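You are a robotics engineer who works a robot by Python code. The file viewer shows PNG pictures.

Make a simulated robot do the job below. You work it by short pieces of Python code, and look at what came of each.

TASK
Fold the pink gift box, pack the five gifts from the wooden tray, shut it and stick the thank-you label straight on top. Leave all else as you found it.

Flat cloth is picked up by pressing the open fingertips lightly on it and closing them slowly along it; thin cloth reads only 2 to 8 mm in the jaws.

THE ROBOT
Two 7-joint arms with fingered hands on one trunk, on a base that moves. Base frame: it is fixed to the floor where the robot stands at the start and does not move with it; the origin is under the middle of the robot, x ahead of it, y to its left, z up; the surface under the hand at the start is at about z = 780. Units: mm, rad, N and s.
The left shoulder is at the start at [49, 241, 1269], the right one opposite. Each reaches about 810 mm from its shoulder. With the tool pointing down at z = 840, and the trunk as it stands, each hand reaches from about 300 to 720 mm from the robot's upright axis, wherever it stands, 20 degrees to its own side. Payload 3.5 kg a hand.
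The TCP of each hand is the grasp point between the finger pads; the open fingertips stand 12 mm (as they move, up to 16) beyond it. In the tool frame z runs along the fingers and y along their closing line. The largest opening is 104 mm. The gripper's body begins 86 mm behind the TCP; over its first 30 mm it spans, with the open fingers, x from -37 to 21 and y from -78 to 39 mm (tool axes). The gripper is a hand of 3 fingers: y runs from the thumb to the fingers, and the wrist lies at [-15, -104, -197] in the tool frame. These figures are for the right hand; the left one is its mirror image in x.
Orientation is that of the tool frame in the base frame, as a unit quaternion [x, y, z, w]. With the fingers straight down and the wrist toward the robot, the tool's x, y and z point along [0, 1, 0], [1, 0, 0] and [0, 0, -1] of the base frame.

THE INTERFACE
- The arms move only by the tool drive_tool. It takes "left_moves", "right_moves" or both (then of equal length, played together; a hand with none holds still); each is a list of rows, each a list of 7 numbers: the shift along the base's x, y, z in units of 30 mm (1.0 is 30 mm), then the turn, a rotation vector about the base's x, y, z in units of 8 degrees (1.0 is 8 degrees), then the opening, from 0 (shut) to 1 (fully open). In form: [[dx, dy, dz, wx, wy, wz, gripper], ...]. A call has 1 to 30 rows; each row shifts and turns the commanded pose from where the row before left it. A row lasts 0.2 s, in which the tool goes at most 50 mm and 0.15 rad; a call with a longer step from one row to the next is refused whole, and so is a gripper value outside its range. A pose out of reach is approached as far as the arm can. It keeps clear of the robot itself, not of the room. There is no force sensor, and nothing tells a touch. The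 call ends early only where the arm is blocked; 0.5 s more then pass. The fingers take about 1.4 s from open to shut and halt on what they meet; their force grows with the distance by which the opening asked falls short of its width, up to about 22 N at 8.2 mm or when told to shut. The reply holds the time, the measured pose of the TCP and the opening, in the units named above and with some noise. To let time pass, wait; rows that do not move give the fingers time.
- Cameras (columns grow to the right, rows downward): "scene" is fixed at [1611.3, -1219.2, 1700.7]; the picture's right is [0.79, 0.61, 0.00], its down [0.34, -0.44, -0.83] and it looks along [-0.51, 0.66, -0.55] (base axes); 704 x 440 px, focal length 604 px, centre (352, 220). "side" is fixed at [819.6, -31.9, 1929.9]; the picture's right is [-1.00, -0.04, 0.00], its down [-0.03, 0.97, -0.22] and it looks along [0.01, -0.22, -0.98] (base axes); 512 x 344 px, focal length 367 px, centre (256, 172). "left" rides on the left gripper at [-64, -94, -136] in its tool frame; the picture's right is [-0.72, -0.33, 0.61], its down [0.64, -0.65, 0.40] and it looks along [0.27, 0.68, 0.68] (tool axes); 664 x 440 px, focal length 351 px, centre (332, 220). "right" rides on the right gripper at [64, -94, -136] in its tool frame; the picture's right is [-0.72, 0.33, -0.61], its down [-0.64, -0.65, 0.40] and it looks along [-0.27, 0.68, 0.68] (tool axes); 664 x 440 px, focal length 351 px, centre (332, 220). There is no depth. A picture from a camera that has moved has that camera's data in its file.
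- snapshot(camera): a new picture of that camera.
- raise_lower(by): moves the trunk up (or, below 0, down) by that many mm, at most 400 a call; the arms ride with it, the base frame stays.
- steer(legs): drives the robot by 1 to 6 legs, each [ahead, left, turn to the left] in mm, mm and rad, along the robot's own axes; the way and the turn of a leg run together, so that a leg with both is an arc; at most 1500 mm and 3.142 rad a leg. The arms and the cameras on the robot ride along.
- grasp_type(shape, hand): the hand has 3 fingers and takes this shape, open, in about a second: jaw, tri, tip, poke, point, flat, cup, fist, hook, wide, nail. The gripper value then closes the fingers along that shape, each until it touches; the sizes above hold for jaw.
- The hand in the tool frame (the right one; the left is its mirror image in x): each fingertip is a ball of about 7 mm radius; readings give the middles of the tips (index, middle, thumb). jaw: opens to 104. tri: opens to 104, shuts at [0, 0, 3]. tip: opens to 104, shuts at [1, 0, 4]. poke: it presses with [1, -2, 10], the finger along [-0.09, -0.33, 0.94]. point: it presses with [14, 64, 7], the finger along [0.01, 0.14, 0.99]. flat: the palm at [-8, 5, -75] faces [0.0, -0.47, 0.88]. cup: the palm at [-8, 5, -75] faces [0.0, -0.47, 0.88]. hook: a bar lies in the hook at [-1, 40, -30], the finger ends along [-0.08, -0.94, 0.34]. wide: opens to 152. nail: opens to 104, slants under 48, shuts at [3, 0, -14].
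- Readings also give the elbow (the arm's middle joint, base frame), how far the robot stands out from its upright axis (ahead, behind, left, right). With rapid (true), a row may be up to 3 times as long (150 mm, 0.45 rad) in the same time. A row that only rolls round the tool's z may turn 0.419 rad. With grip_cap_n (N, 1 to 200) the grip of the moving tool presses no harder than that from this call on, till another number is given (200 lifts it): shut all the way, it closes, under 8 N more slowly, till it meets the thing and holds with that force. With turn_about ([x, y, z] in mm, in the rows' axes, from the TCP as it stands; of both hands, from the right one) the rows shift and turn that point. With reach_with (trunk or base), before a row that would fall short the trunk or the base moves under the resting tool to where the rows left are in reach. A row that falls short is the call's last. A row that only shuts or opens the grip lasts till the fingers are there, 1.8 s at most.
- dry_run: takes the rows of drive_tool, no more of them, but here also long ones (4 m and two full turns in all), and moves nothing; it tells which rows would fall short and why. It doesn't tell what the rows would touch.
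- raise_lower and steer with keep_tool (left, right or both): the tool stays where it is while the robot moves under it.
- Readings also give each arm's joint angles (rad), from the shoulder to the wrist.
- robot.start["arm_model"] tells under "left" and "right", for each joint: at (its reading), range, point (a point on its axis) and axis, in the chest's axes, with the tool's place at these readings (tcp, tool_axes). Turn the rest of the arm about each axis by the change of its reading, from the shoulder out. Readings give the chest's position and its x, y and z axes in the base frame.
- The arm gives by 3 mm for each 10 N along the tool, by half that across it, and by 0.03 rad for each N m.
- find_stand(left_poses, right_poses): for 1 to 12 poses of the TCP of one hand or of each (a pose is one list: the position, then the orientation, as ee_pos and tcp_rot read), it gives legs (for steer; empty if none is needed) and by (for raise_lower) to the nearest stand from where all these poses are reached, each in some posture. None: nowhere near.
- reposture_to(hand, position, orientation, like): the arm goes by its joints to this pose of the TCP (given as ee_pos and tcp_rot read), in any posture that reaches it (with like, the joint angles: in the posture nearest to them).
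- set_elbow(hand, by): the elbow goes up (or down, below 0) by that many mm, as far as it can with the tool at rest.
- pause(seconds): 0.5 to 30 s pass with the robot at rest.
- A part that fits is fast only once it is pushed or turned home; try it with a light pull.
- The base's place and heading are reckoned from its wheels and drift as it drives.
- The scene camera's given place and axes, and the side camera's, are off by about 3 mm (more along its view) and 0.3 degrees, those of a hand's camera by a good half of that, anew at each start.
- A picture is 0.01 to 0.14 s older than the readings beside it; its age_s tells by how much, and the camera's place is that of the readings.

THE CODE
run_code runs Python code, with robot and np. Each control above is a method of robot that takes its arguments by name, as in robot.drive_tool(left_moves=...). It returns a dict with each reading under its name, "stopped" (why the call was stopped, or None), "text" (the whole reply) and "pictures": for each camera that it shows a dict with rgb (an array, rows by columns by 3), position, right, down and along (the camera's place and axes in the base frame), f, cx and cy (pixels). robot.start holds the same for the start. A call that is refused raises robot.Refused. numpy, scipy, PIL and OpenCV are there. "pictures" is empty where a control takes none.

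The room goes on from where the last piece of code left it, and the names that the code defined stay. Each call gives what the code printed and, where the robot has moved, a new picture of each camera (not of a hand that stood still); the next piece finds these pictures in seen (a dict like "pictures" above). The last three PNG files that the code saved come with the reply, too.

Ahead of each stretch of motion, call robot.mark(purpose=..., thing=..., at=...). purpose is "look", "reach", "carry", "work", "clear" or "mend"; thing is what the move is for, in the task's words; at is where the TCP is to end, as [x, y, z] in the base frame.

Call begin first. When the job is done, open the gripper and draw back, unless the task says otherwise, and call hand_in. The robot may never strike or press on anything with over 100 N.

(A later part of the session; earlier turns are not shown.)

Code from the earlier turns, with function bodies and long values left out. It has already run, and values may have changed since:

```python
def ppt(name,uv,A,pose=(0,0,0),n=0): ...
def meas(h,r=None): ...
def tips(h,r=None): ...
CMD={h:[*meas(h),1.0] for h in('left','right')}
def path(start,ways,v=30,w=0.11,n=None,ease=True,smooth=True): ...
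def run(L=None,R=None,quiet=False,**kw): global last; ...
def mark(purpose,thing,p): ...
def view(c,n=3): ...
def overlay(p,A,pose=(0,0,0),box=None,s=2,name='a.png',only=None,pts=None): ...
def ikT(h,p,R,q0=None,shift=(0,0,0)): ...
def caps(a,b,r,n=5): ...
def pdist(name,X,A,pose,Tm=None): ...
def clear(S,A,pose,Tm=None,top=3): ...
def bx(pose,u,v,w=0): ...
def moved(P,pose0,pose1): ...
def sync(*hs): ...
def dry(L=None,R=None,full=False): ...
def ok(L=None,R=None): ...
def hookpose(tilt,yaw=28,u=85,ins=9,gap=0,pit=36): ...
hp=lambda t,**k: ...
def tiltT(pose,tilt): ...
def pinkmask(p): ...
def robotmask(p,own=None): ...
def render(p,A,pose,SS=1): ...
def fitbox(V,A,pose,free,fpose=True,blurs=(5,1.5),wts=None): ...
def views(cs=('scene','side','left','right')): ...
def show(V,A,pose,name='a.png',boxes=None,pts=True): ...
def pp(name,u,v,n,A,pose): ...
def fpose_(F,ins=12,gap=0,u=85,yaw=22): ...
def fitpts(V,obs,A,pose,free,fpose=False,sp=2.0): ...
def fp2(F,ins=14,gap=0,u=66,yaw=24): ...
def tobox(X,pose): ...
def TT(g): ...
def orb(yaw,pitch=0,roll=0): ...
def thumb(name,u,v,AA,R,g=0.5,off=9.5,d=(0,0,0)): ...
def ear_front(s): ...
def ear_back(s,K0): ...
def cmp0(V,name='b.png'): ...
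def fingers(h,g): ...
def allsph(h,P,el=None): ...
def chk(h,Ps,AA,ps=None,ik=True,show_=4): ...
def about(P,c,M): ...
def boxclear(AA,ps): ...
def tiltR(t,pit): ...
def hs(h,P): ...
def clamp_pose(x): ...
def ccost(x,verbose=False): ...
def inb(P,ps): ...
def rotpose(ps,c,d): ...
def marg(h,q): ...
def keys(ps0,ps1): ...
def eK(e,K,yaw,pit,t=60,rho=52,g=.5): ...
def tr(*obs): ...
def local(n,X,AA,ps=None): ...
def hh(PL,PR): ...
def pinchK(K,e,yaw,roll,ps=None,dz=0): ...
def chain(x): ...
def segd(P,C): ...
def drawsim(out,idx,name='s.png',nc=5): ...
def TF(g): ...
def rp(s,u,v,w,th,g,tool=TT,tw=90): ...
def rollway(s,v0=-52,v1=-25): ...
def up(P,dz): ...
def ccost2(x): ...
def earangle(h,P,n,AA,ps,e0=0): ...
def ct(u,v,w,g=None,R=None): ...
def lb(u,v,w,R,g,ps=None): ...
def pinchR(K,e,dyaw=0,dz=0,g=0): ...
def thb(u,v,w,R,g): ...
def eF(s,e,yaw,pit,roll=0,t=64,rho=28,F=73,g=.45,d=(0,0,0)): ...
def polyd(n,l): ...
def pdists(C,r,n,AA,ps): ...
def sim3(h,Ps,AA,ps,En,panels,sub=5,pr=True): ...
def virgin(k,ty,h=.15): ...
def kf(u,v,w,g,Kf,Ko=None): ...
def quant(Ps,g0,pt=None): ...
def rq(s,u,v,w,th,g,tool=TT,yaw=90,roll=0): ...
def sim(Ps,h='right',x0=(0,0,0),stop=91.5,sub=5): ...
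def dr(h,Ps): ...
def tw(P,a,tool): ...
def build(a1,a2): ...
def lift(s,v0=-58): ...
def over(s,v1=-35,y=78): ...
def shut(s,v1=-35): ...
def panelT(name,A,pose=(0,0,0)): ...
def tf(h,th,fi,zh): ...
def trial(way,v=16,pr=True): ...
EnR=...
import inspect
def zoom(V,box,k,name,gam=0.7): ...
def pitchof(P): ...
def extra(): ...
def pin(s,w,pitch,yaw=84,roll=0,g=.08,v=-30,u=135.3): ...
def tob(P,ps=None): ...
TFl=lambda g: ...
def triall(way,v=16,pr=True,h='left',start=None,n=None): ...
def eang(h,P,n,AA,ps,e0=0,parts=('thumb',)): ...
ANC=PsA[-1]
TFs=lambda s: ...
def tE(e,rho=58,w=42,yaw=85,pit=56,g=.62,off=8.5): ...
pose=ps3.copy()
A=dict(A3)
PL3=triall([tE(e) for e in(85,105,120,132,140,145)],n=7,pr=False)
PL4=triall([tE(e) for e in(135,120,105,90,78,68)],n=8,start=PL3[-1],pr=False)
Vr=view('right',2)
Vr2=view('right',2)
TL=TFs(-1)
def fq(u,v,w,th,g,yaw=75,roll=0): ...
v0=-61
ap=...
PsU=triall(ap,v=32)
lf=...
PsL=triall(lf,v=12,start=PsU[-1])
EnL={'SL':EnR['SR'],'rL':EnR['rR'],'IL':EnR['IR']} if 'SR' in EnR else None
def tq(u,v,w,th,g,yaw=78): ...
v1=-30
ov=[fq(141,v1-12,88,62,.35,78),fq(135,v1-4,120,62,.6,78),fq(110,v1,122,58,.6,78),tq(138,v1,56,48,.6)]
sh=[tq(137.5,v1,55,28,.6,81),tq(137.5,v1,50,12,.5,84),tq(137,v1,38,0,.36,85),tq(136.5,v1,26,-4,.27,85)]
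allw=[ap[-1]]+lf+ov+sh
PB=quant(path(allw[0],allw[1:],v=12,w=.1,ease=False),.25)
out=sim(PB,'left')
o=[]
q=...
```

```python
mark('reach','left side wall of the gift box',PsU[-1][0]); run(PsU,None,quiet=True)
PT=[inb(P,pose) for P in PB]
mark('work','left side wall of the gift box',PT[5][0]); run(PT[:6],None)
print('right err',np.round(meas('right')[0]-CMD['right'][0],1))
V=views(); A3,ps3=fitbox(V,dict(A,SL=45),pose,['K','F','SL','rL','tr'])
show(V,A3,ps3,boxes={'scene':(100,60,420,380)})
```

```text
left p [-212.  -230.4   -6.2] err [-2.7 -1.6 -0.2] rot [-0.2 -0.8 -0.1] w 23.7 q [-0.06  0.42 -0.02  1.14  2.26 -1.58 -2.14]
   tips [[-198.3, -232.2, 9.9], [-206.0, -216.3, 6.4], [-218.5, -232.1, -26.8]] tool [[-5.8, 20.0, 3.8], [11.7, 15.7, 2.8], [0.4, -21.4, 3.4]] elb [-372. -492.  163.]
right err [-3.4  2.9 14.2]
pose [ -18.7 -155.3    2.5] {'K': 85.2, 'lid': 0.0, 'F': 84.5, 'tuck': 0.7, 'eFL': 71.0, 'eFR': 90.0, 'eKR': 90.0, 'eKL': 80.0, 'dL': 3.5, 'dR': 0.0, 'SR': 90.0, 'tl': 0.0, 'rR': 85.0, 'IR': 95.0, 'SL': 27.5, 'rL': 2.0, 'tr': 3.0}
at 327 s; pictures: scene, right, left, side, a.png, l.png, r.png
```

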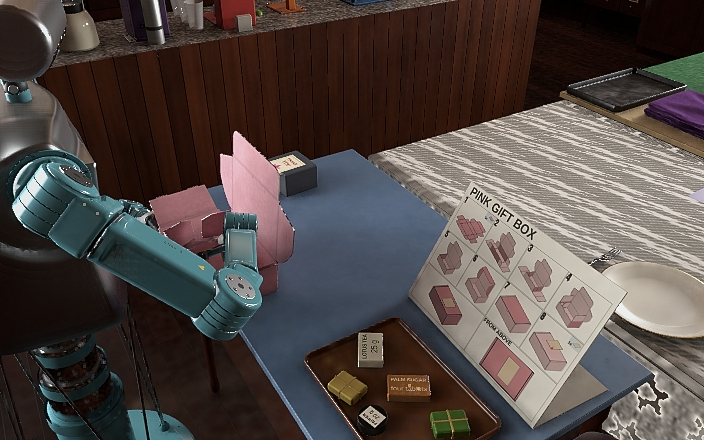

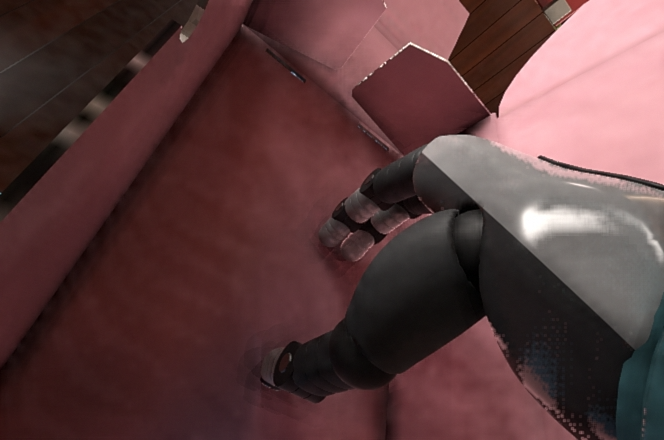

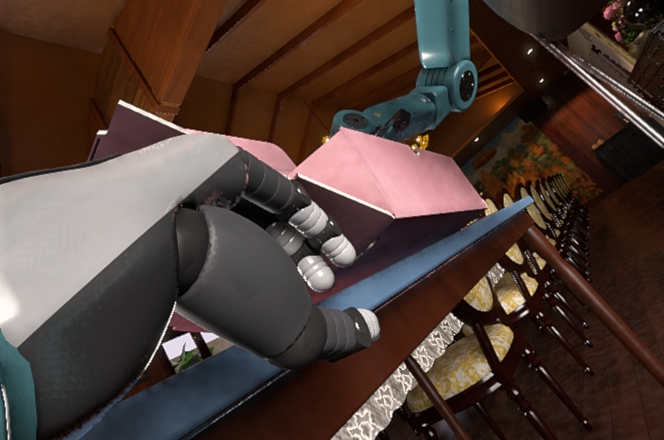

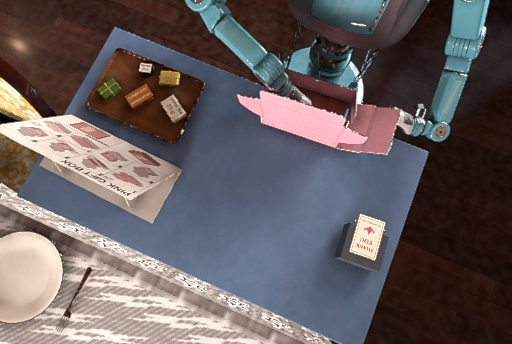

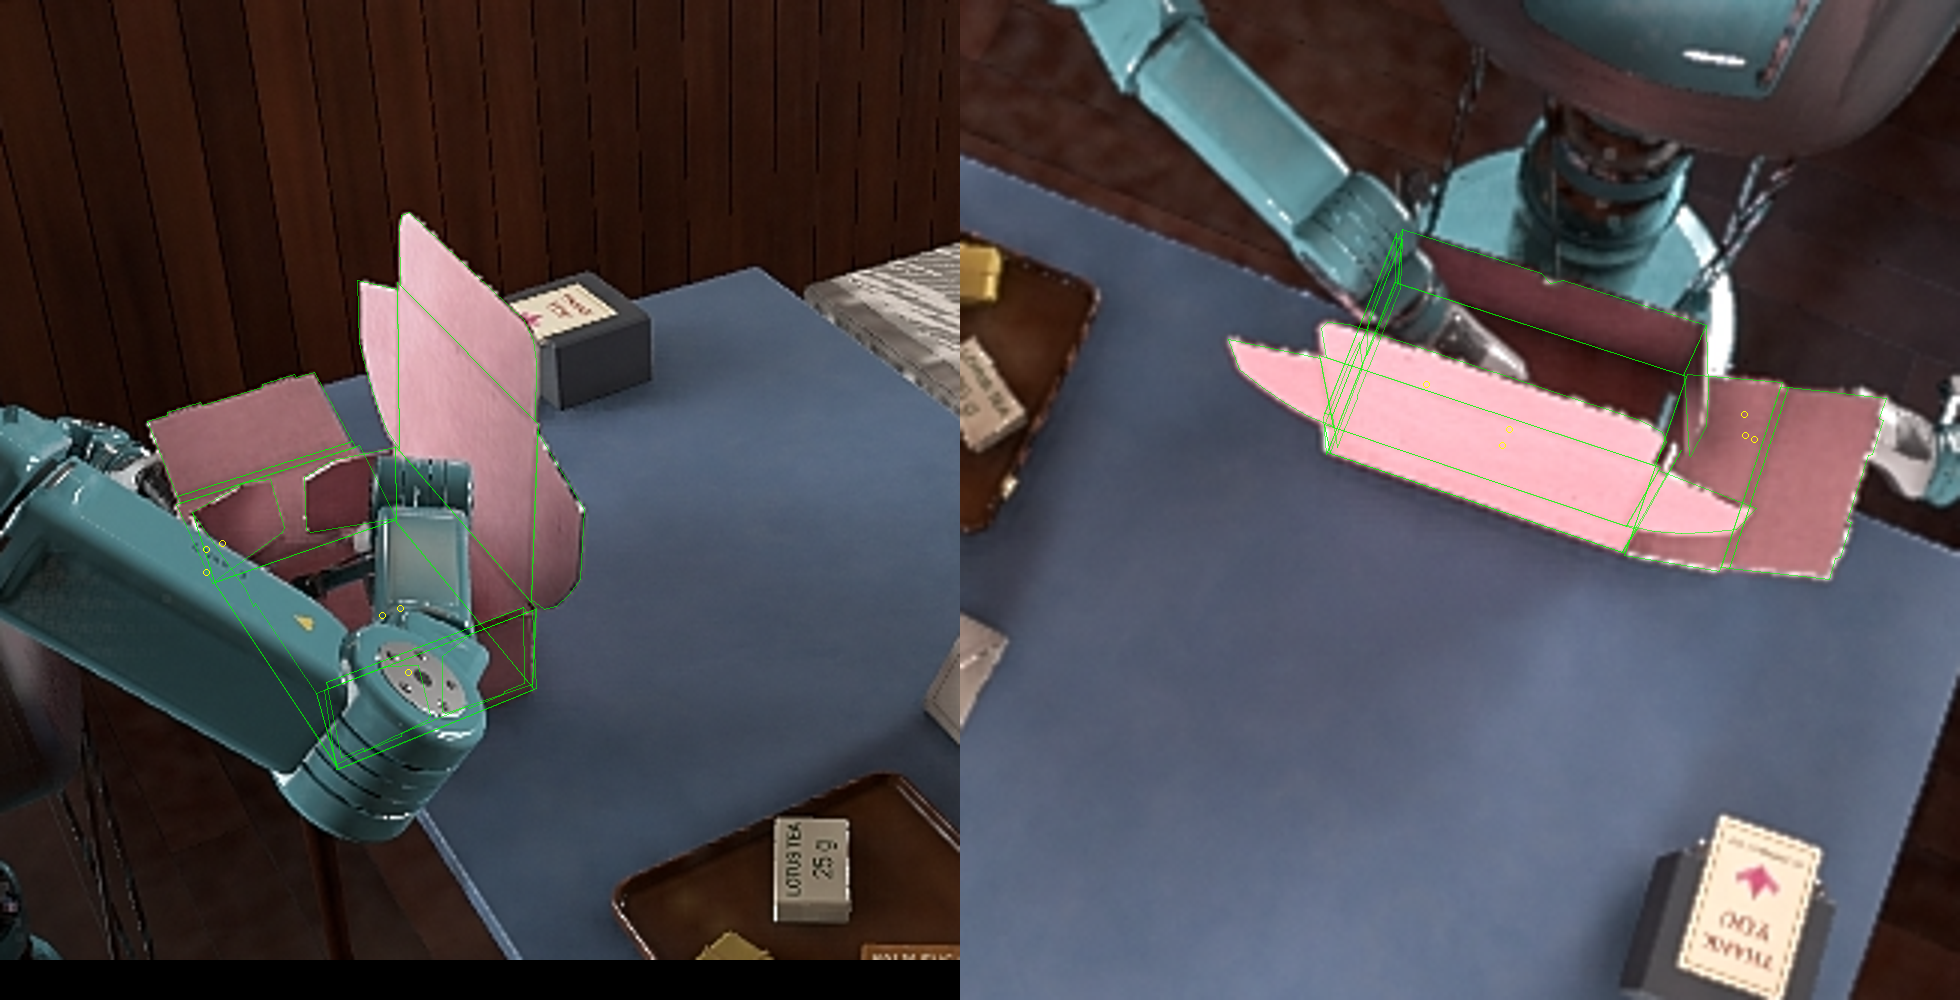

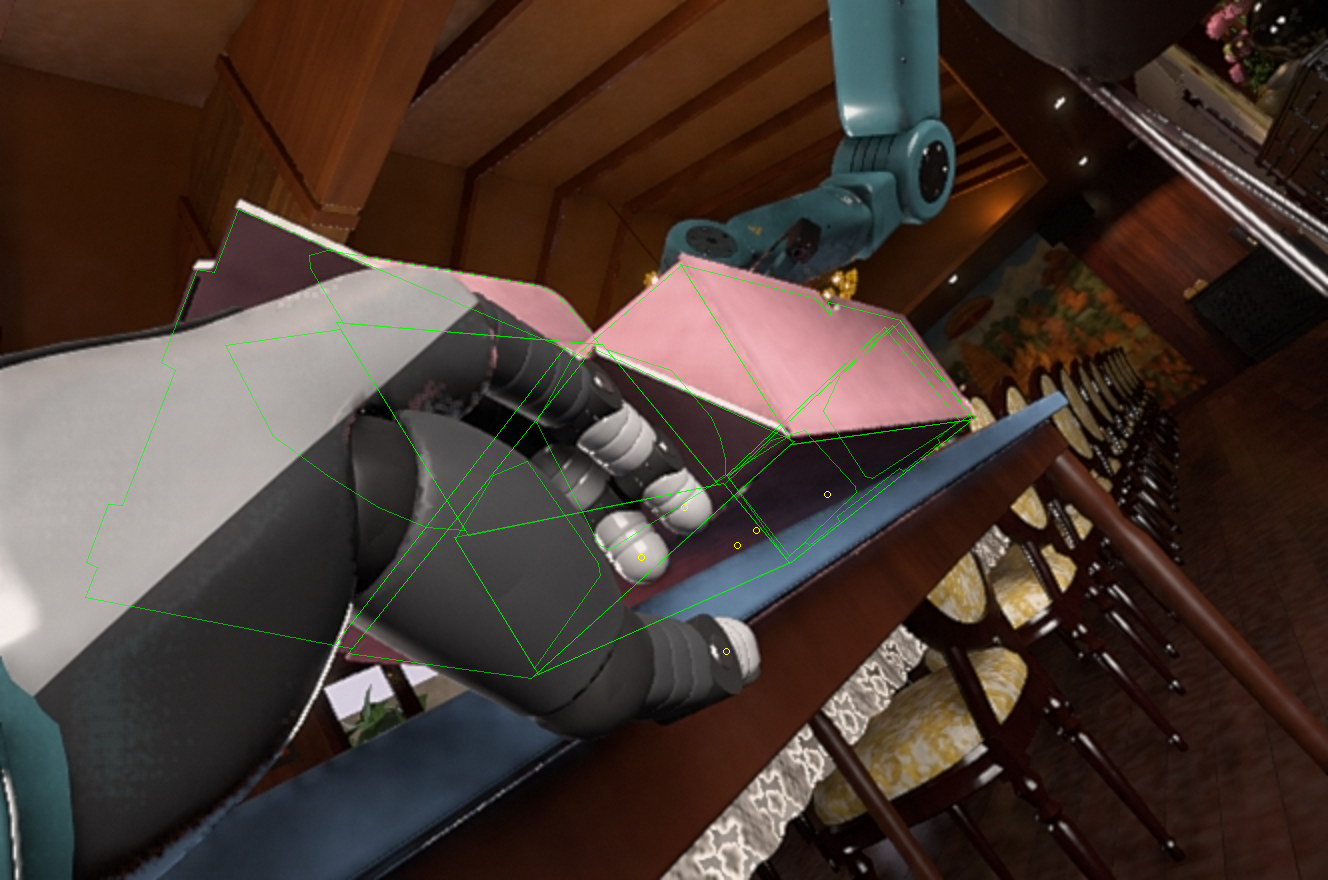

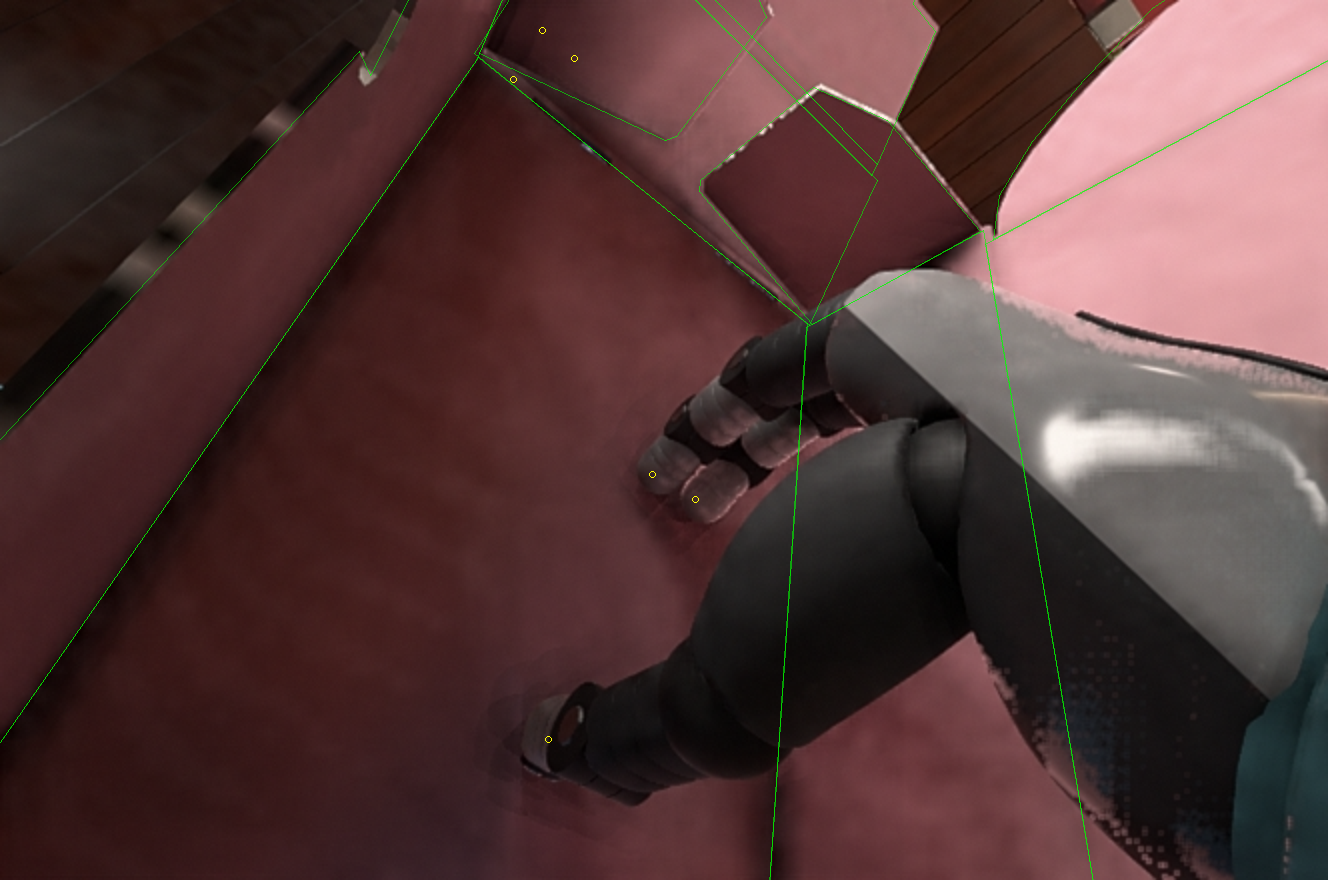

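```python
Pm=((PT[1][0]+PT[2][0])/2,PT[1][1],PT[1][2])
mark('mend','left side wall of the gift box',Pm[0]); run([PT[4],PT[3],PT[2],Pm],None)
print('right err',np.round(meas('right')[0]-CMD['right'][0],1))
V=views(); A3,ps3=fitbox(V,dict(A,SL=15,tr=0),pose,['K','F','SL','rL'])
overlay(V['right'],A3,ps3,(180,0,520,200),3,'r.png')
pose=ps3.copy(); A=dict(A3)
for g,pt,yaw in[(.8,15,90),(.7,17,90),(.9,13,90),(.8,15,84)]:
    H=rq(1,-126,-1.5,9.5+(104*g+14.7)*np.sin(np.radians(pt)),pt,g,TF,yaw); Q=inb(H,pose)
    k,C,r=hs('right',Q); al=[a for a in range(20,90) if min(pdists(C,r,n,dict(A,SL=a),pose)[0].min() for n in('SL','rL','IL'))>0]
    Ps=triall([rq(1,-15,15,70,6,g,TF,82),rq(1,-100,0,105,pt,g,TF,yaw),rq(1,-165,-1.5,85,pt,g,TF,yaw),rq(1,-166,-1.5,44,pt,g,TF,yaw),H],h='right',v=30)
    print(g,pt,yaw,'thumb',np.round(H[0]+H[1]@TT(g)),'SL max',max(al)); chk('right',Ps[:-2],A); chk('right',[Q],dict(A,eFL=96,eKL=96))
```

```text
left p [-221.1 -228.3  -42.9] err [0.5 0.8 1.6] rot [ 0.  -0.2 -0.4] w 26.8 q [ 0.08  0.4  -0.05  0.84  2.21 -1.7  -2.28]
   tips [[-207.3, -230.3, -27.0], [-209.2, -213.4, -23.3], [-227.9, -229.9, -63.4]] tool [[-5.8, 20.0, 3.8], [11.0, 24.6, 4.7], [0.4, -21.4, 3.4]] elb [-365. -457.  157.]
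right err [-2.5  3.6  8.6]
pose [ -20.3 -153.9    2. ] {'K': 85.6, 'lid': 0.0, 'F': 83.0, 'tuck': 0.7, 'eFL': 71.0, 'eFR': 90.0, 'eKR': 90.0, 'eKL': 80.0, 'dL': 3.5, 'dR': 0.0, 'SR': 90.0, 'tl': 0.0, 'rR': 85.0, 'IR': 95.0, 'SL': 23.9, 'tr': 0.0, 'rL': -14.5}
11 [(0, -0.8, -2.2, 2.6), (0, -0.7, -2.1, 2.5), (0, -0.9, -2.1, 2.5), (0, -1.0, -2.1, 2.4)] (0, -1.0, -2.0, 2.4)
    every row is in reach
0.8 15 90 thumb [-31.  -4.  10.] SL max 74
 chk right 9 ikerr 0 [('fing', 'eFL', 6, '@8'), ('fing', 'eKL', 17, '@8'), ('thumb', 'base', 21, '@8'), ('fing', 'base', 28, '@0')]
 chk right 1 ikerr 0 [('fing', 'eFL', 0, '@0'), ('fing', 'eKL', 0, '@0'), ('thumb', 'base', 0, '@0')]
11 [(0, -0.8, -2.2, 2.6), (0, -0.7, -2.1, 2.5), (0, -0.9, -2.1, 2.5), (0, -1.0, -2.0, 2.4)] (0, -1.0, -2.0, 2.3)
    every row is in reach
0.7 17 90 thumb [-42.  -4.  10.] SL max 71
 chk right 9 ikerr 0 [('fing', 'eFL', 7, '@8'), ('fing', 'eKL', 18, '@8'), ('thumb', 'base', 21, '@8'), ('fing', 'base', 28, '@0')]
 chk right 1 ikerr 0 [('fing', 'eFL', 0, '@0'), ('fing', 'eKL', 0, '@0'), ('thumb', 'base', 0, '@0')]
11 [(0, -0.8, -2.2, 2.6), (0, -0.7, -2.1, 2.5), (0, -0.9, -2.1, 2.5), (0, -1.0, -2.1, 2.4)] (0, -1.0, -2.0, 2.4)
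    every row is in reach
0.9 13 90 thumb [-20.  -4.  10.] SL max 75
 chk right 9 ikerr 0 [('fing', 'eFL', 6, '@8'), ('fing', 'eKL', 17, '@8'), ('thumb', 'base', 22, '@8'), ('thumb', 'IR', 22, '@1'), ('fing', 'base', 28, '@0'), ('thumb', 'rR', 28, '@1')]
 chk right 1 ikerr 0 [('fing', 'eFL', -3, '@0'), ('fing', 'eKL', -2, '@0'), ('thumb', 'base', 0, '@0')]
11 [(0, -0.8, -2.2, 2.6), (0, -0.7, -2.2, 2.5), (0, -0.8, -2.3, 2.6), (0, -0.9, -2.3, 2.5)] (0, -0.8, -2.2, 2.4)
    every row is in reach
0.8 15 84 thumb [-32. -14.  10.] SL max 73
 chk right 9 ikerr 0 [('fing', 'eFL', 7, '@8'), ('fing', 'eKL', 17, '@8'), ('thumb', 'base', 21, '@8'), ('fing', 'base', 28, '@0')]
 chk right 1 ikerr 0 [('fing', 'eKL', -1, '@0'), ('thumb', 'base', 0, '@0'), ('fing', 'eFL', 1, '@0')]
at 328 s; pictures: scene, right, left, side, r.png
```

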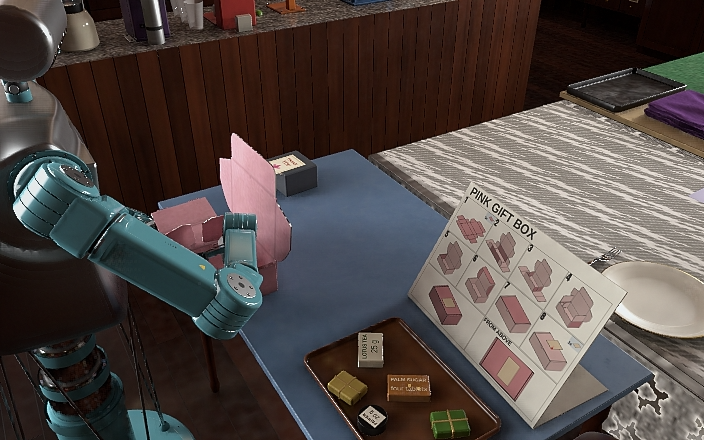

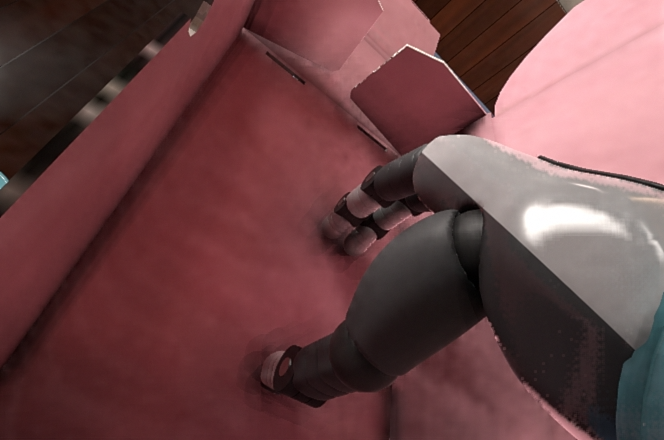

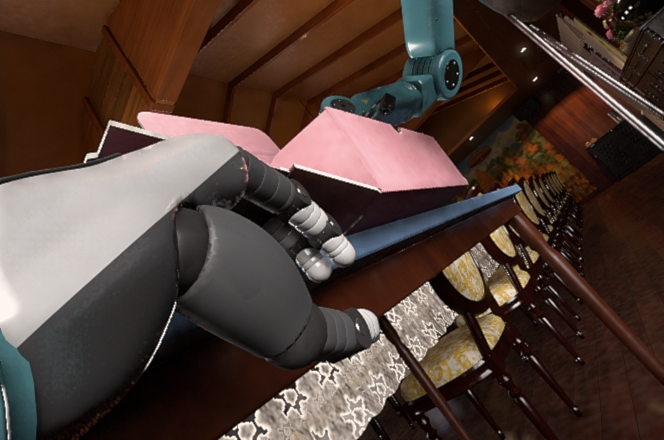

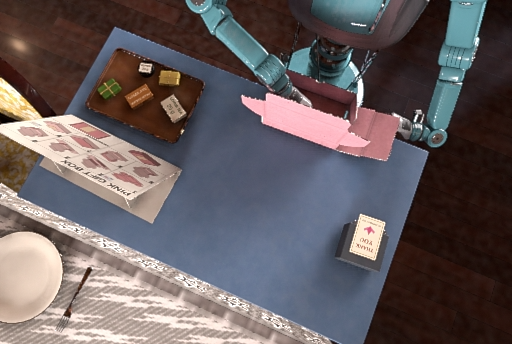

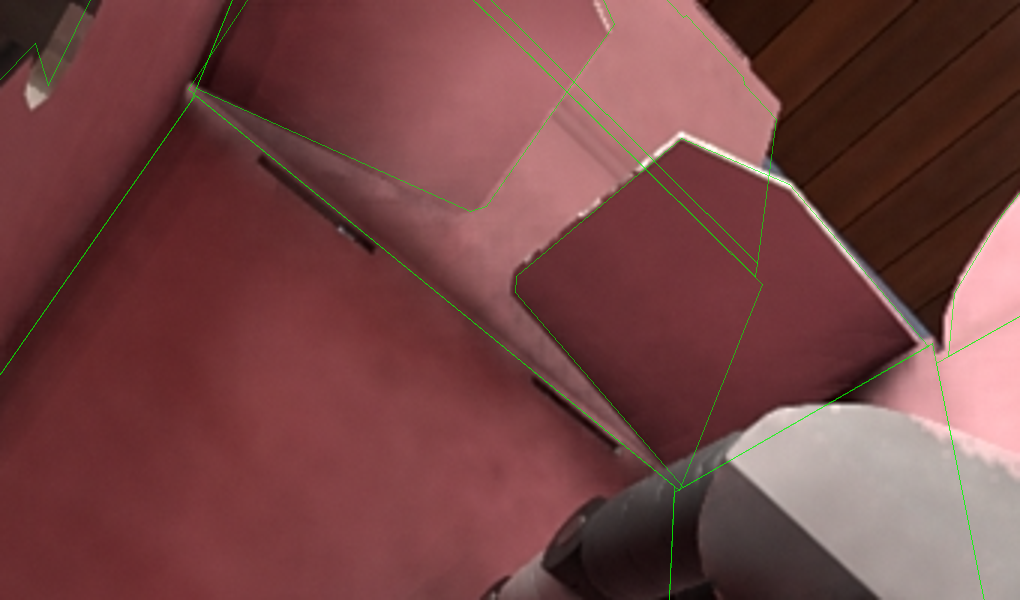

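```python
A.update(SL=17,rL=0,F=84.5); pose=np.array([-20.5,-154.5,1.9])
g,pt,yaw=.8,15,90
wf=9.5+(104*g+14.7)*np.sin(np.radians(pt))
H=rq(1,-126,-1.5,wf,pt,g,TF,yaw)
cr=tob(CMD['right']); 
Ps=triall([up(cr,25),rq(1,-40,10,88,8,g,TF,84),rq(1,-110,0,104,pt,g,TF,yaw),rq(1,-162,-1.5,88,pt,g,TF,yaw),rq(1,-167,-1.5,48,pt,g,TF,yaw)],h='right',v=30,pr=False); chk('right',Ps[1:],A)
Ps2=triall([rq(1,-150,-1.5,wf+6,pt,g,TF,yaw),up(H,4),up(H,-6)],h='right',start=Ps[-1],n=6,pr=False)
print(min(hh(CMD['left'],P) for P in Ps+Ps2))
mark('reach','left ears of the gift box',Ps[-1][0]); run(None,Ps,quiet=True)
mark('work','left ears of the gift box',Ps2[-1][0]); run(None,Ps2)
print([np.round(tobox(t,pose),1) for t in tips('right')])
V=views(); show(V,dict(A,eFL=95,eKL=95),pose,boxes={'scene':(100,60,420,380)})
```

```text
chk right 8 ikerr 0 [('fing', 'eFL', 7, '@7'), ('thumb', 'base', 13, '@7'), ('fing', 'eKL', 19, '@7')]
(53, np.str_('fing'), np.str_('fing'))
right p [ -99.8 -161.1   26.2] err [-1.5  0.   6.1] rot [-0.3 -0.4  0.1] w 84.4 q [ 0.88  0.34 -1.35  1.59 -1.84  0.71  2.5 ]
   tips [[-147.3, -169.6, 35.2], [-147.8, -151.8, 34.5], [-53.6, -160.1, 10.9]] tool [[6.9, 48.5, 3.4], [-10.9, 48.2, 4.0], [0.6, -48.6, 3.1]] elb [ 303. -258.  228.]
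[array([-127.3,  -10.8,   35.2]), array([-127.2,    6.9,   34.5]), array([-33.3,  -4.5,  10.9])]
at 332 s; pictures: scene, right, side, a.png, l.png, r.png
```

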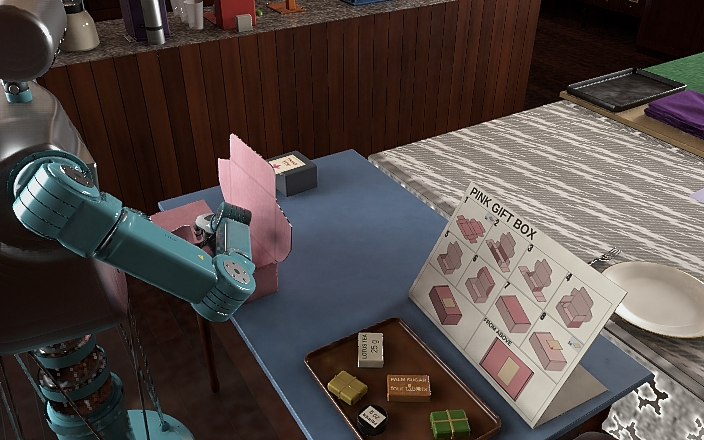

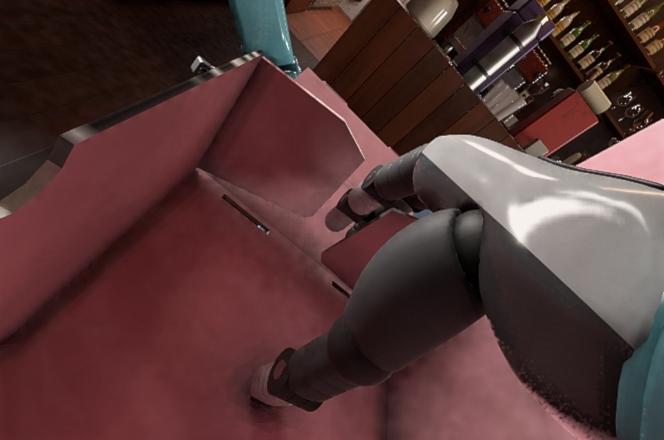

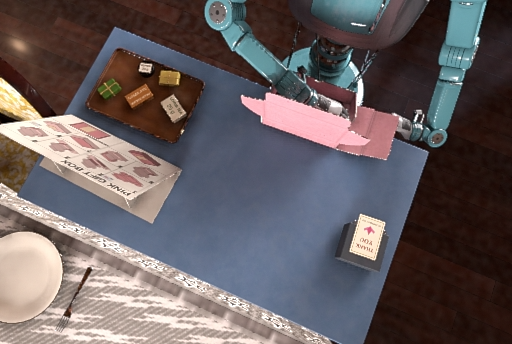

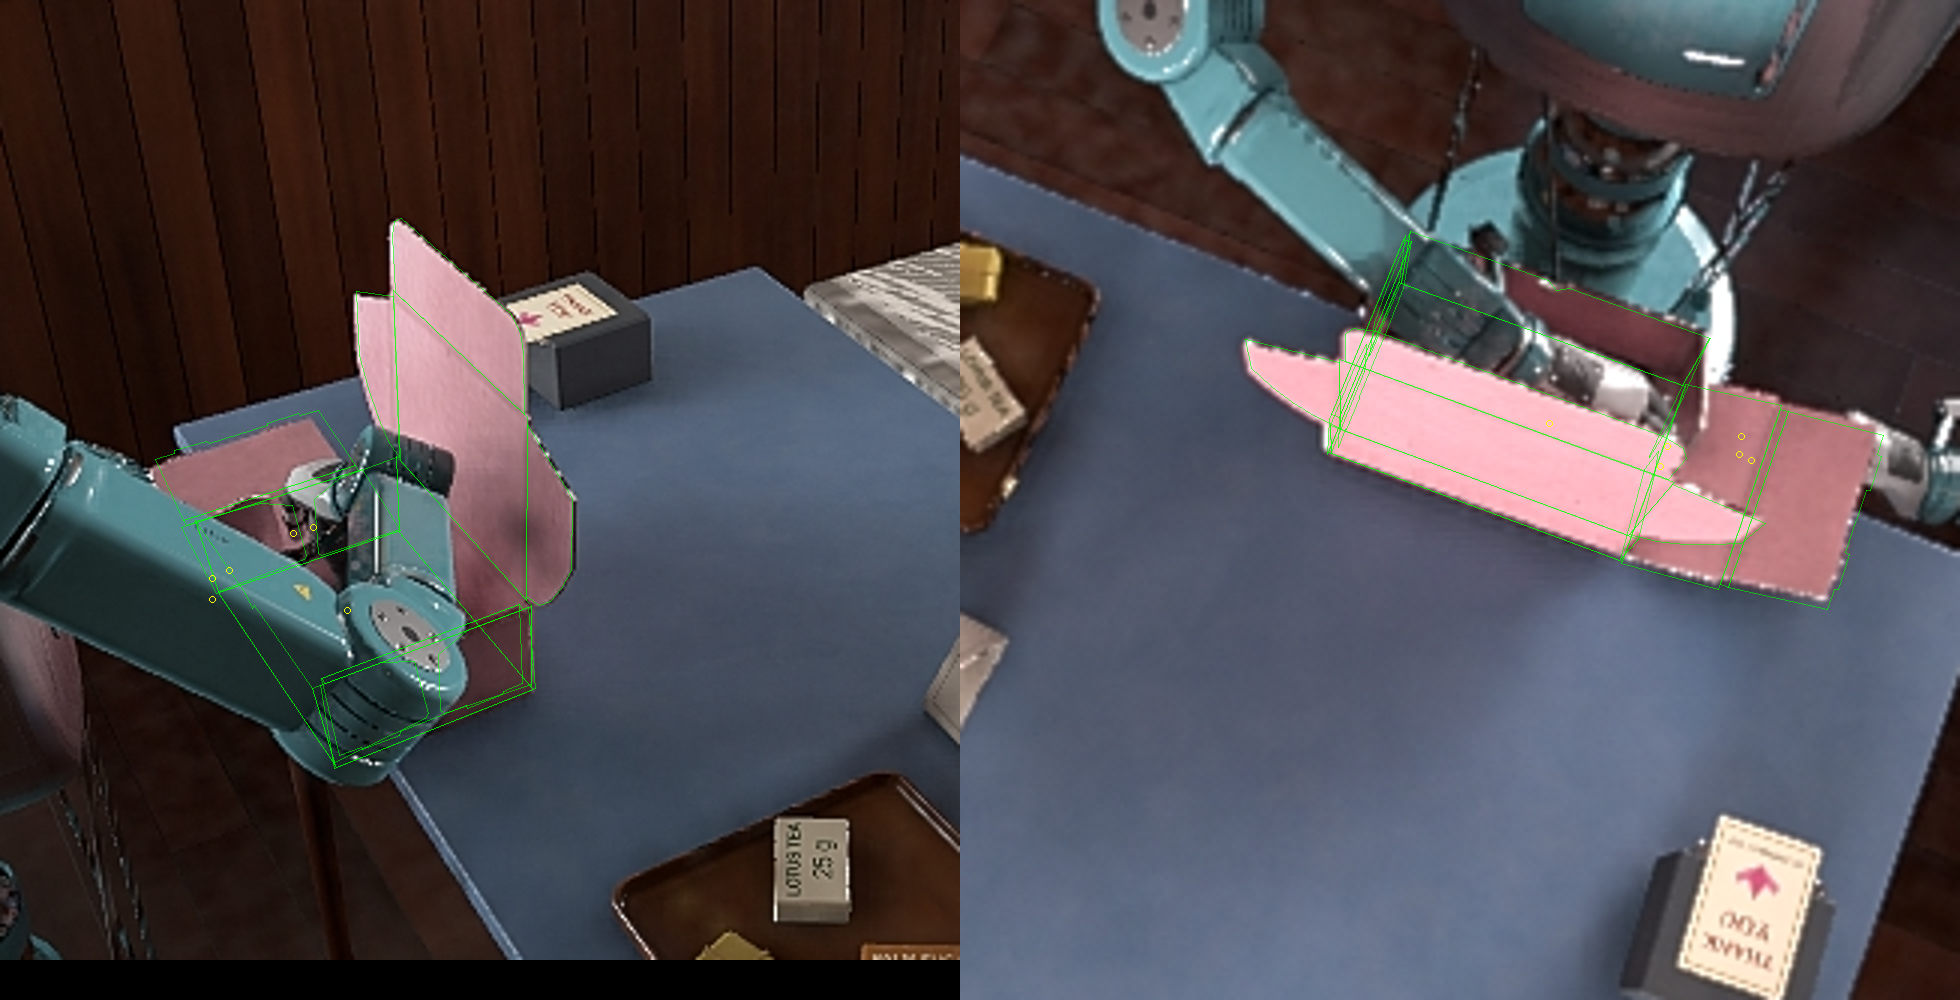

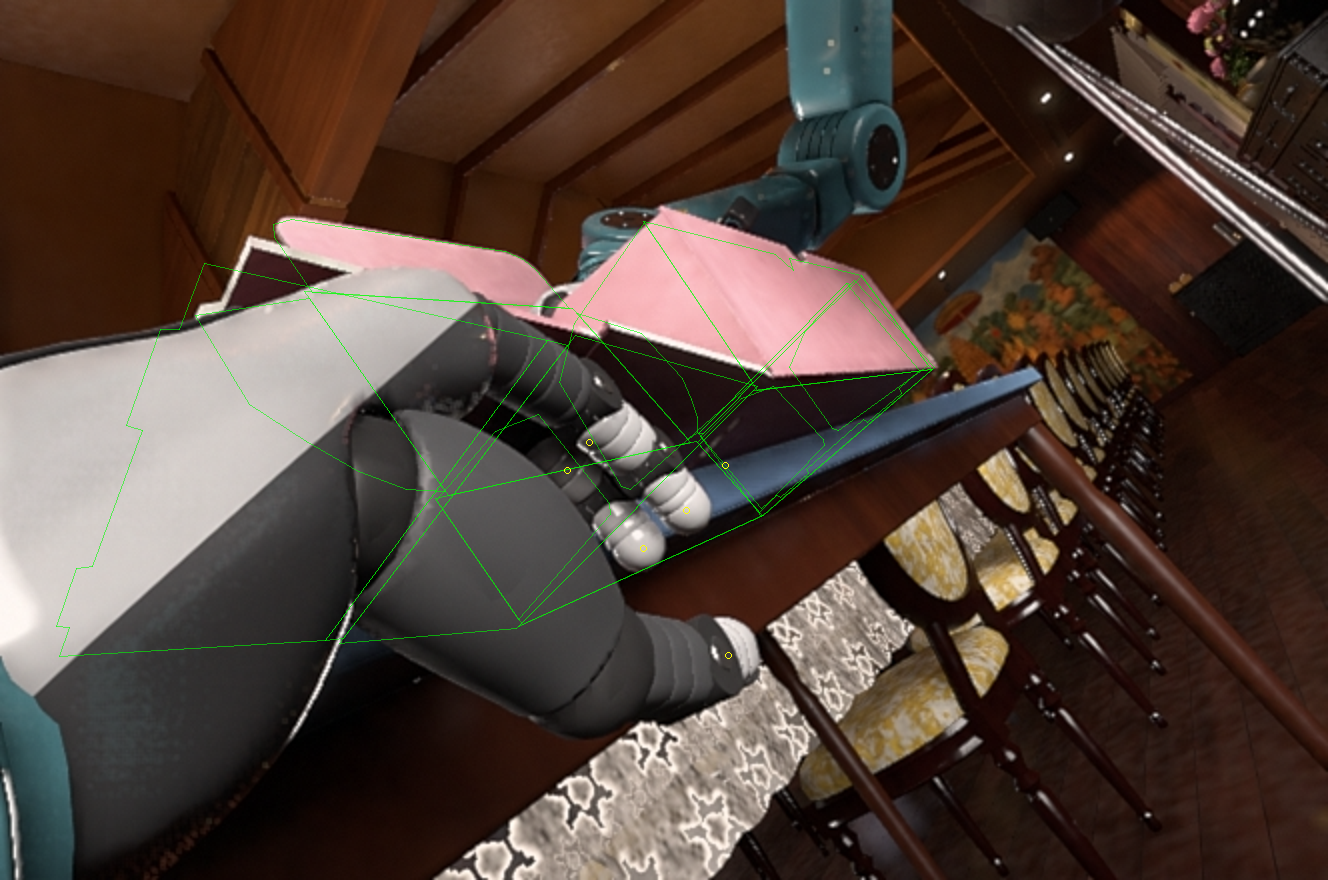

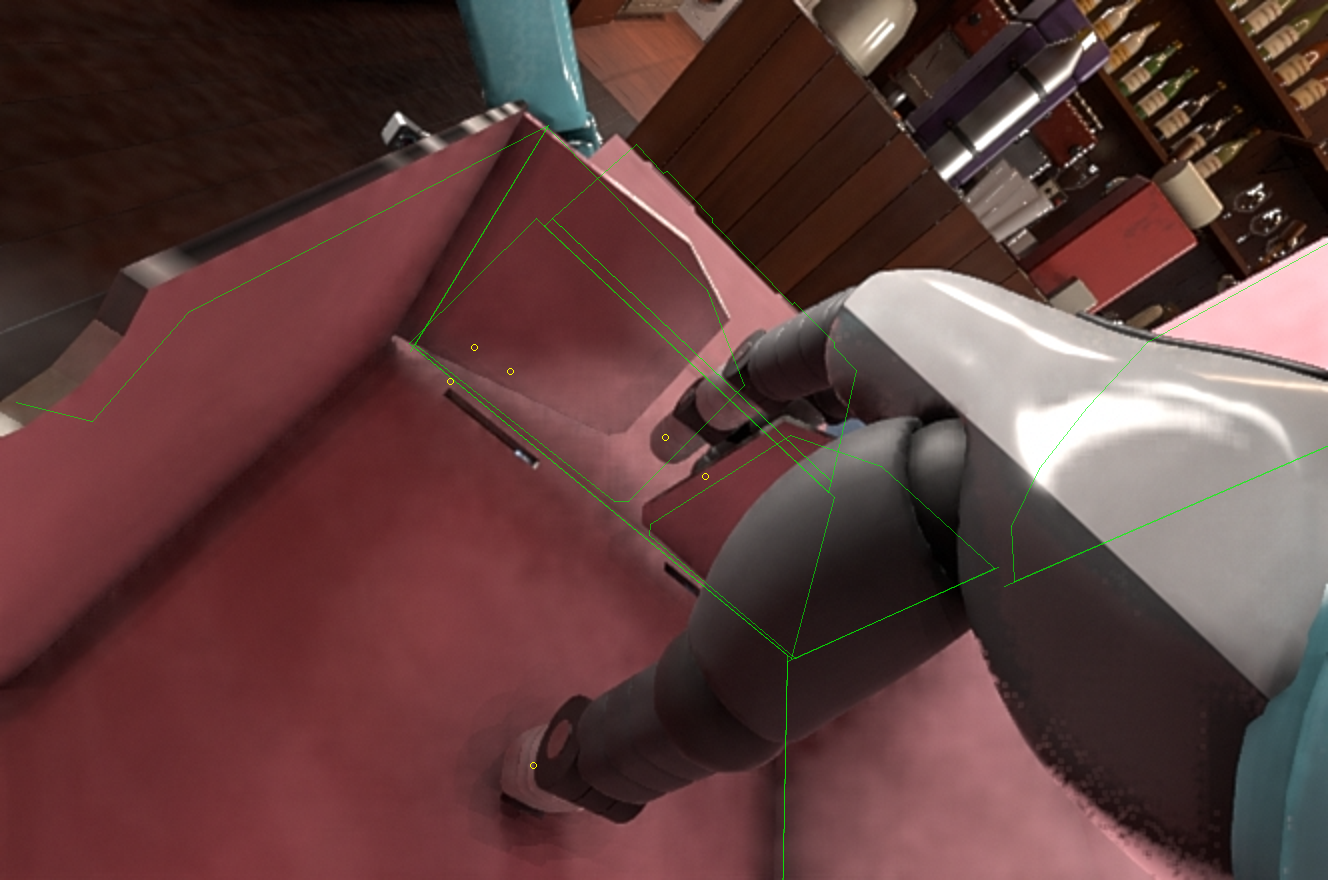

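```python
Vr=view('right',4); V={'right':Vr,'left':view('left',2)}
obs=[('right','F',(-125.5,-159.5),(525/2,112/2)),('right','base',(-128,-81.5),(400/2,340/2)),('right','base',(-122,-60),(447/2,392/2)),('right','base',(-122,-27),(537/2,465/2)),('right','base',(-122,27),(667/2,567/2)),
('right','eFL',(-179,-154.5),(690/2,243/2)),('right','eFL',(-203,-141.5),(728/2,317/2)),('right','eFL',(-203,-88),(627/2,430/2)),('right','eKL',(-203,88),(643/2,507/2)),('right','eKL',(-203,141.5),(787/2,418/2)),
('left','F',(-125.5,-159.5),(662/2,208/2)),('left','base',(-128,-81.5),(772/2,375/2)),('left','base',(128,-81.5),(935/2,365/2)),('left','SL',(-207.5,-83.3),(608/2,322/2))]
A2,ps2=fitpts(V,obs,dict(A,eKL=95),pose,['F','K','eFL','eKL','SL'],fpose=True,sp=6)
print([np.round(tobox(t,ps2),1) for t in tips('right')])
for n,sg,es in(('eFL',-1,(A2['eFL'],80,90,96)),('eKL',1,(A2['eKL'],80,90))):
    for e in es: print(n,round(e),np.round([tobox(x,ps2) for x in ppt(n,np.array([(-203,sg*88),(-203,sg*108),(-203,sg*141.5)]),dict(A2,**{n:e}),ps2)],1).tolist())
overlay(Vr,A2,ps2,(170,30,450,330),4,'r.png',pts=tips('right'))
```

```text
pose [ -19.4 -158.3    2.9] {'K': 83.8, 'lid': 0.0, 'F': 84.1, 'tuck': 0.7, 'eFL': 72.4, 'eFR': 90.0, 'eKR': 90.0, 'eKL': 93.2, 'dL': 3.5, 'dR': 0.0, 'SR': 90.0, 'tl': 0.0, 'rR': 85.0, 'IR': 95.0, 'SL': 14.3, 'tr': 0.0, 'rL': 0.0} res [-0.5 -1.4 -1.8 -0.8 -0.5  1.  -1.1  0.2 -1.5  0.4  0.3 -0.4 -0.  -0.  -0.6  0.3 -0.1 -0.2 -0.   0.2 -1.5  0.4 -1.1  1.1  0.2  1.6 -1.6  0.9  0.1 -0.4  0.3 -0.  -0.
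  0.  -0.  -0. ]
[array([-128.4,   -4.8,   35.2]), array([-128. ,   13. ,   34.5]), array([-34.3,  -0.1,  10.9])]
eFL 72 [[-148.9, -8.7, 15.1], [-148.9, -10.8, 35.0], [-148.9, -14.2, 68.3]]
eFL 80 [[-139.0, -6.3, 15.4], [-139.0, -8.3, 35.3], [-139.0, -11.8, 68.6]]
eFL 90 [[-125.5, -5.1, 15.5], [-125.5, -7.2, 35.4], [-125.5, -10.6, 68.7]]
eFL 96 [[-117.4, -5.5, 15.4], [-117.4, -7.6, 35.3], [-117.4, -11.0, 68.7]]
eKL 93 [[-121.2, 5.3, 15.8], [-121.2, 7.4, 35.7], [-121.2, 11.0, 69.0]]
eKL 80 [[-139.0, 6.3, 15.7], [-139.0, 8.5, 35.6], [-139.0, 12.1, 68.9]]
eKL 90 [[-125.5, 5.1, 15.8], [-125.5, 7.3, 35.7], [-125.5, 10.9, 69.0]]
at 332 s; pictures: r.png
```

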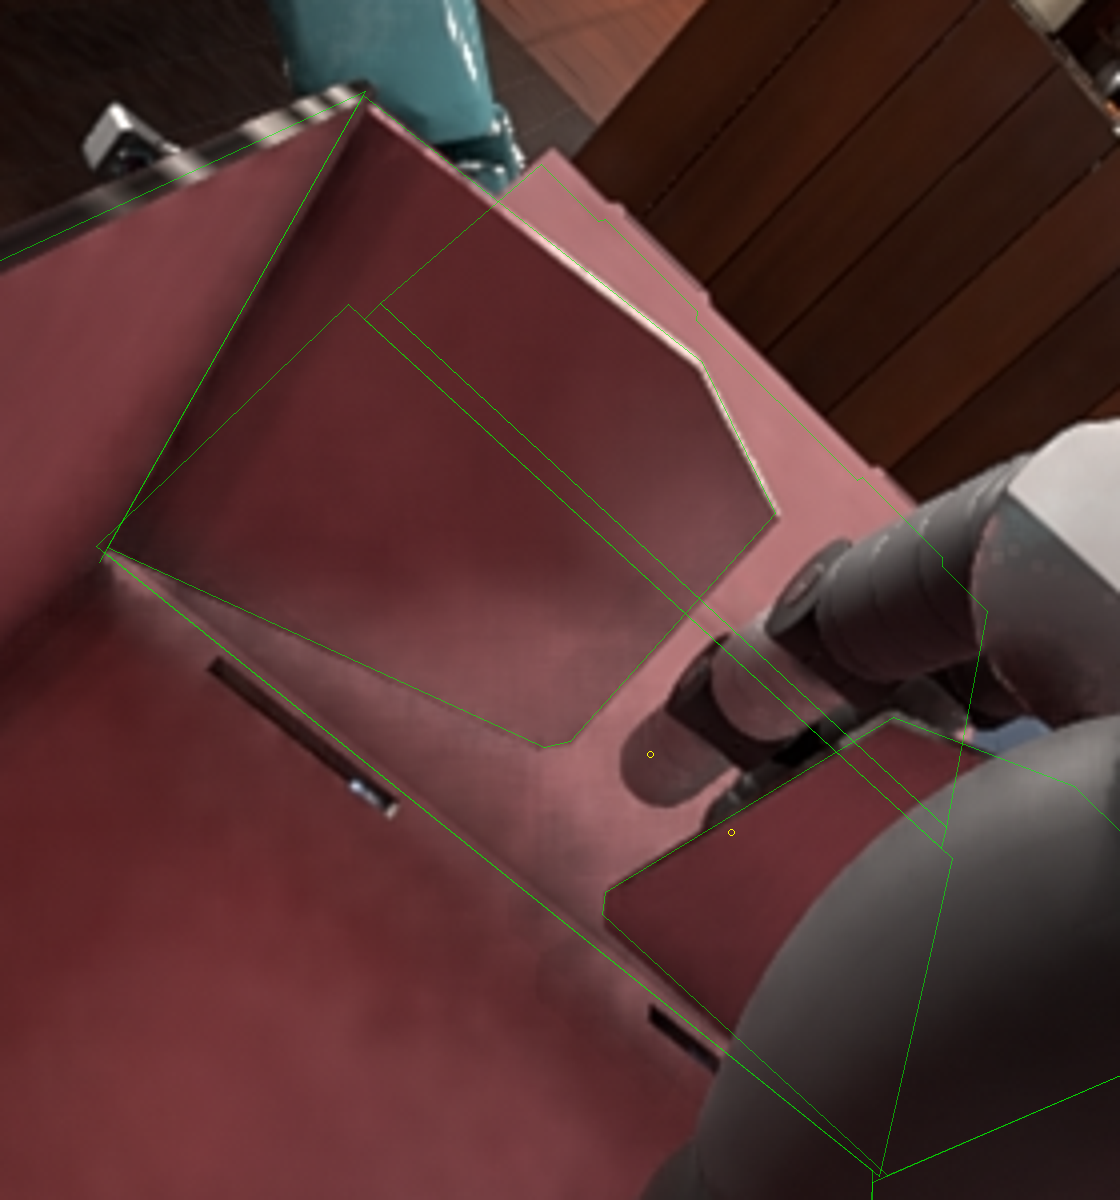

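```python
pose=ps2.copy(); A=dict(A2,eKL=80)
def hook(uf,wf,ut,wt,v=-2.6):
    return tf('right',(ut,v-2.5,wt),(uf,v-2.5,wf),(0,0,-1))
cr=tob(CMD['right'])
h1=hook(-150,38,-45,17,6); h2=hook(-166,34,-49,14,2); h3=hook(-165,31,-48.5,9.5)
Ps=triall([up(cr,9),h1,h2,h3,up(h3,-6)],h='right',v=12,pr=False); Ps=[(P[0],P[1],min(1,P[2])) for P in Ps]; chk('right',Ps[2:],A)
cl=[up(hook(u,w,-48.5,9.5),-6) for u,w in((-156,31),(-146,31),(-136,31),(-126,31))]
Ps2=[inb(P,pose) for P in cl]; print([round(P[2],2) for P in Ps+Ps2])
mark('mend','left ears of the gift box',Ps2[-1][0]); run(None,Ps+Ps2+Ps2[-1:])
print([np.round(tobox(t,pose),1) for t in tips('right')])
Vr=view('right',3); overlay(Vr,dict(A,eFL=96,eKL=96),pose,(120,0,450,330),3,'r.png',pts=tips('right'))
```

```text
chk right 3 ikerr 0 [('thumb', 'base', -7, '@2'), ('fing', 'eKL', -4, '@2'), ('fing', 'eFL', 0, '@2'), ('fing', 'SL', 5, '@2'), ('palm', 'eKL', 19, '@2')]
[np.float64(0.8), np.float64(0.85), np.float64(0.92), np.float64(1.0), np.float64(1.0), np.float64(0.91), np.float64(0.82), np.float64(0.73), np.float64(0.63)]
right p [-106.2 -166.4   19.9] err [-0.4  1.4  2.7] rot [-0.2 -0.  -0.3] w 39.0 q [ 0.85  0.32 -1.34  1.58 -1.83  0.69  2.47]
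   tips [[-134.0, -172.8, 22.8], [-135.7, -156.0, 23.9], [-85.2, -166.2, 12.4]] tool [[5.1, 27.8, 4.7], [-11.7, 29.0, 3.8], [0.7, -22.2, 1.6]] elb [ 298. -261.  226.]
[array([-115.2,   -8.7,   22.8]), array([-116. ,    8.2,   23.9]), array([-66.2,  -4.5,  12.4])]
at 335 s; pictures: scene, right, side, r.png
```

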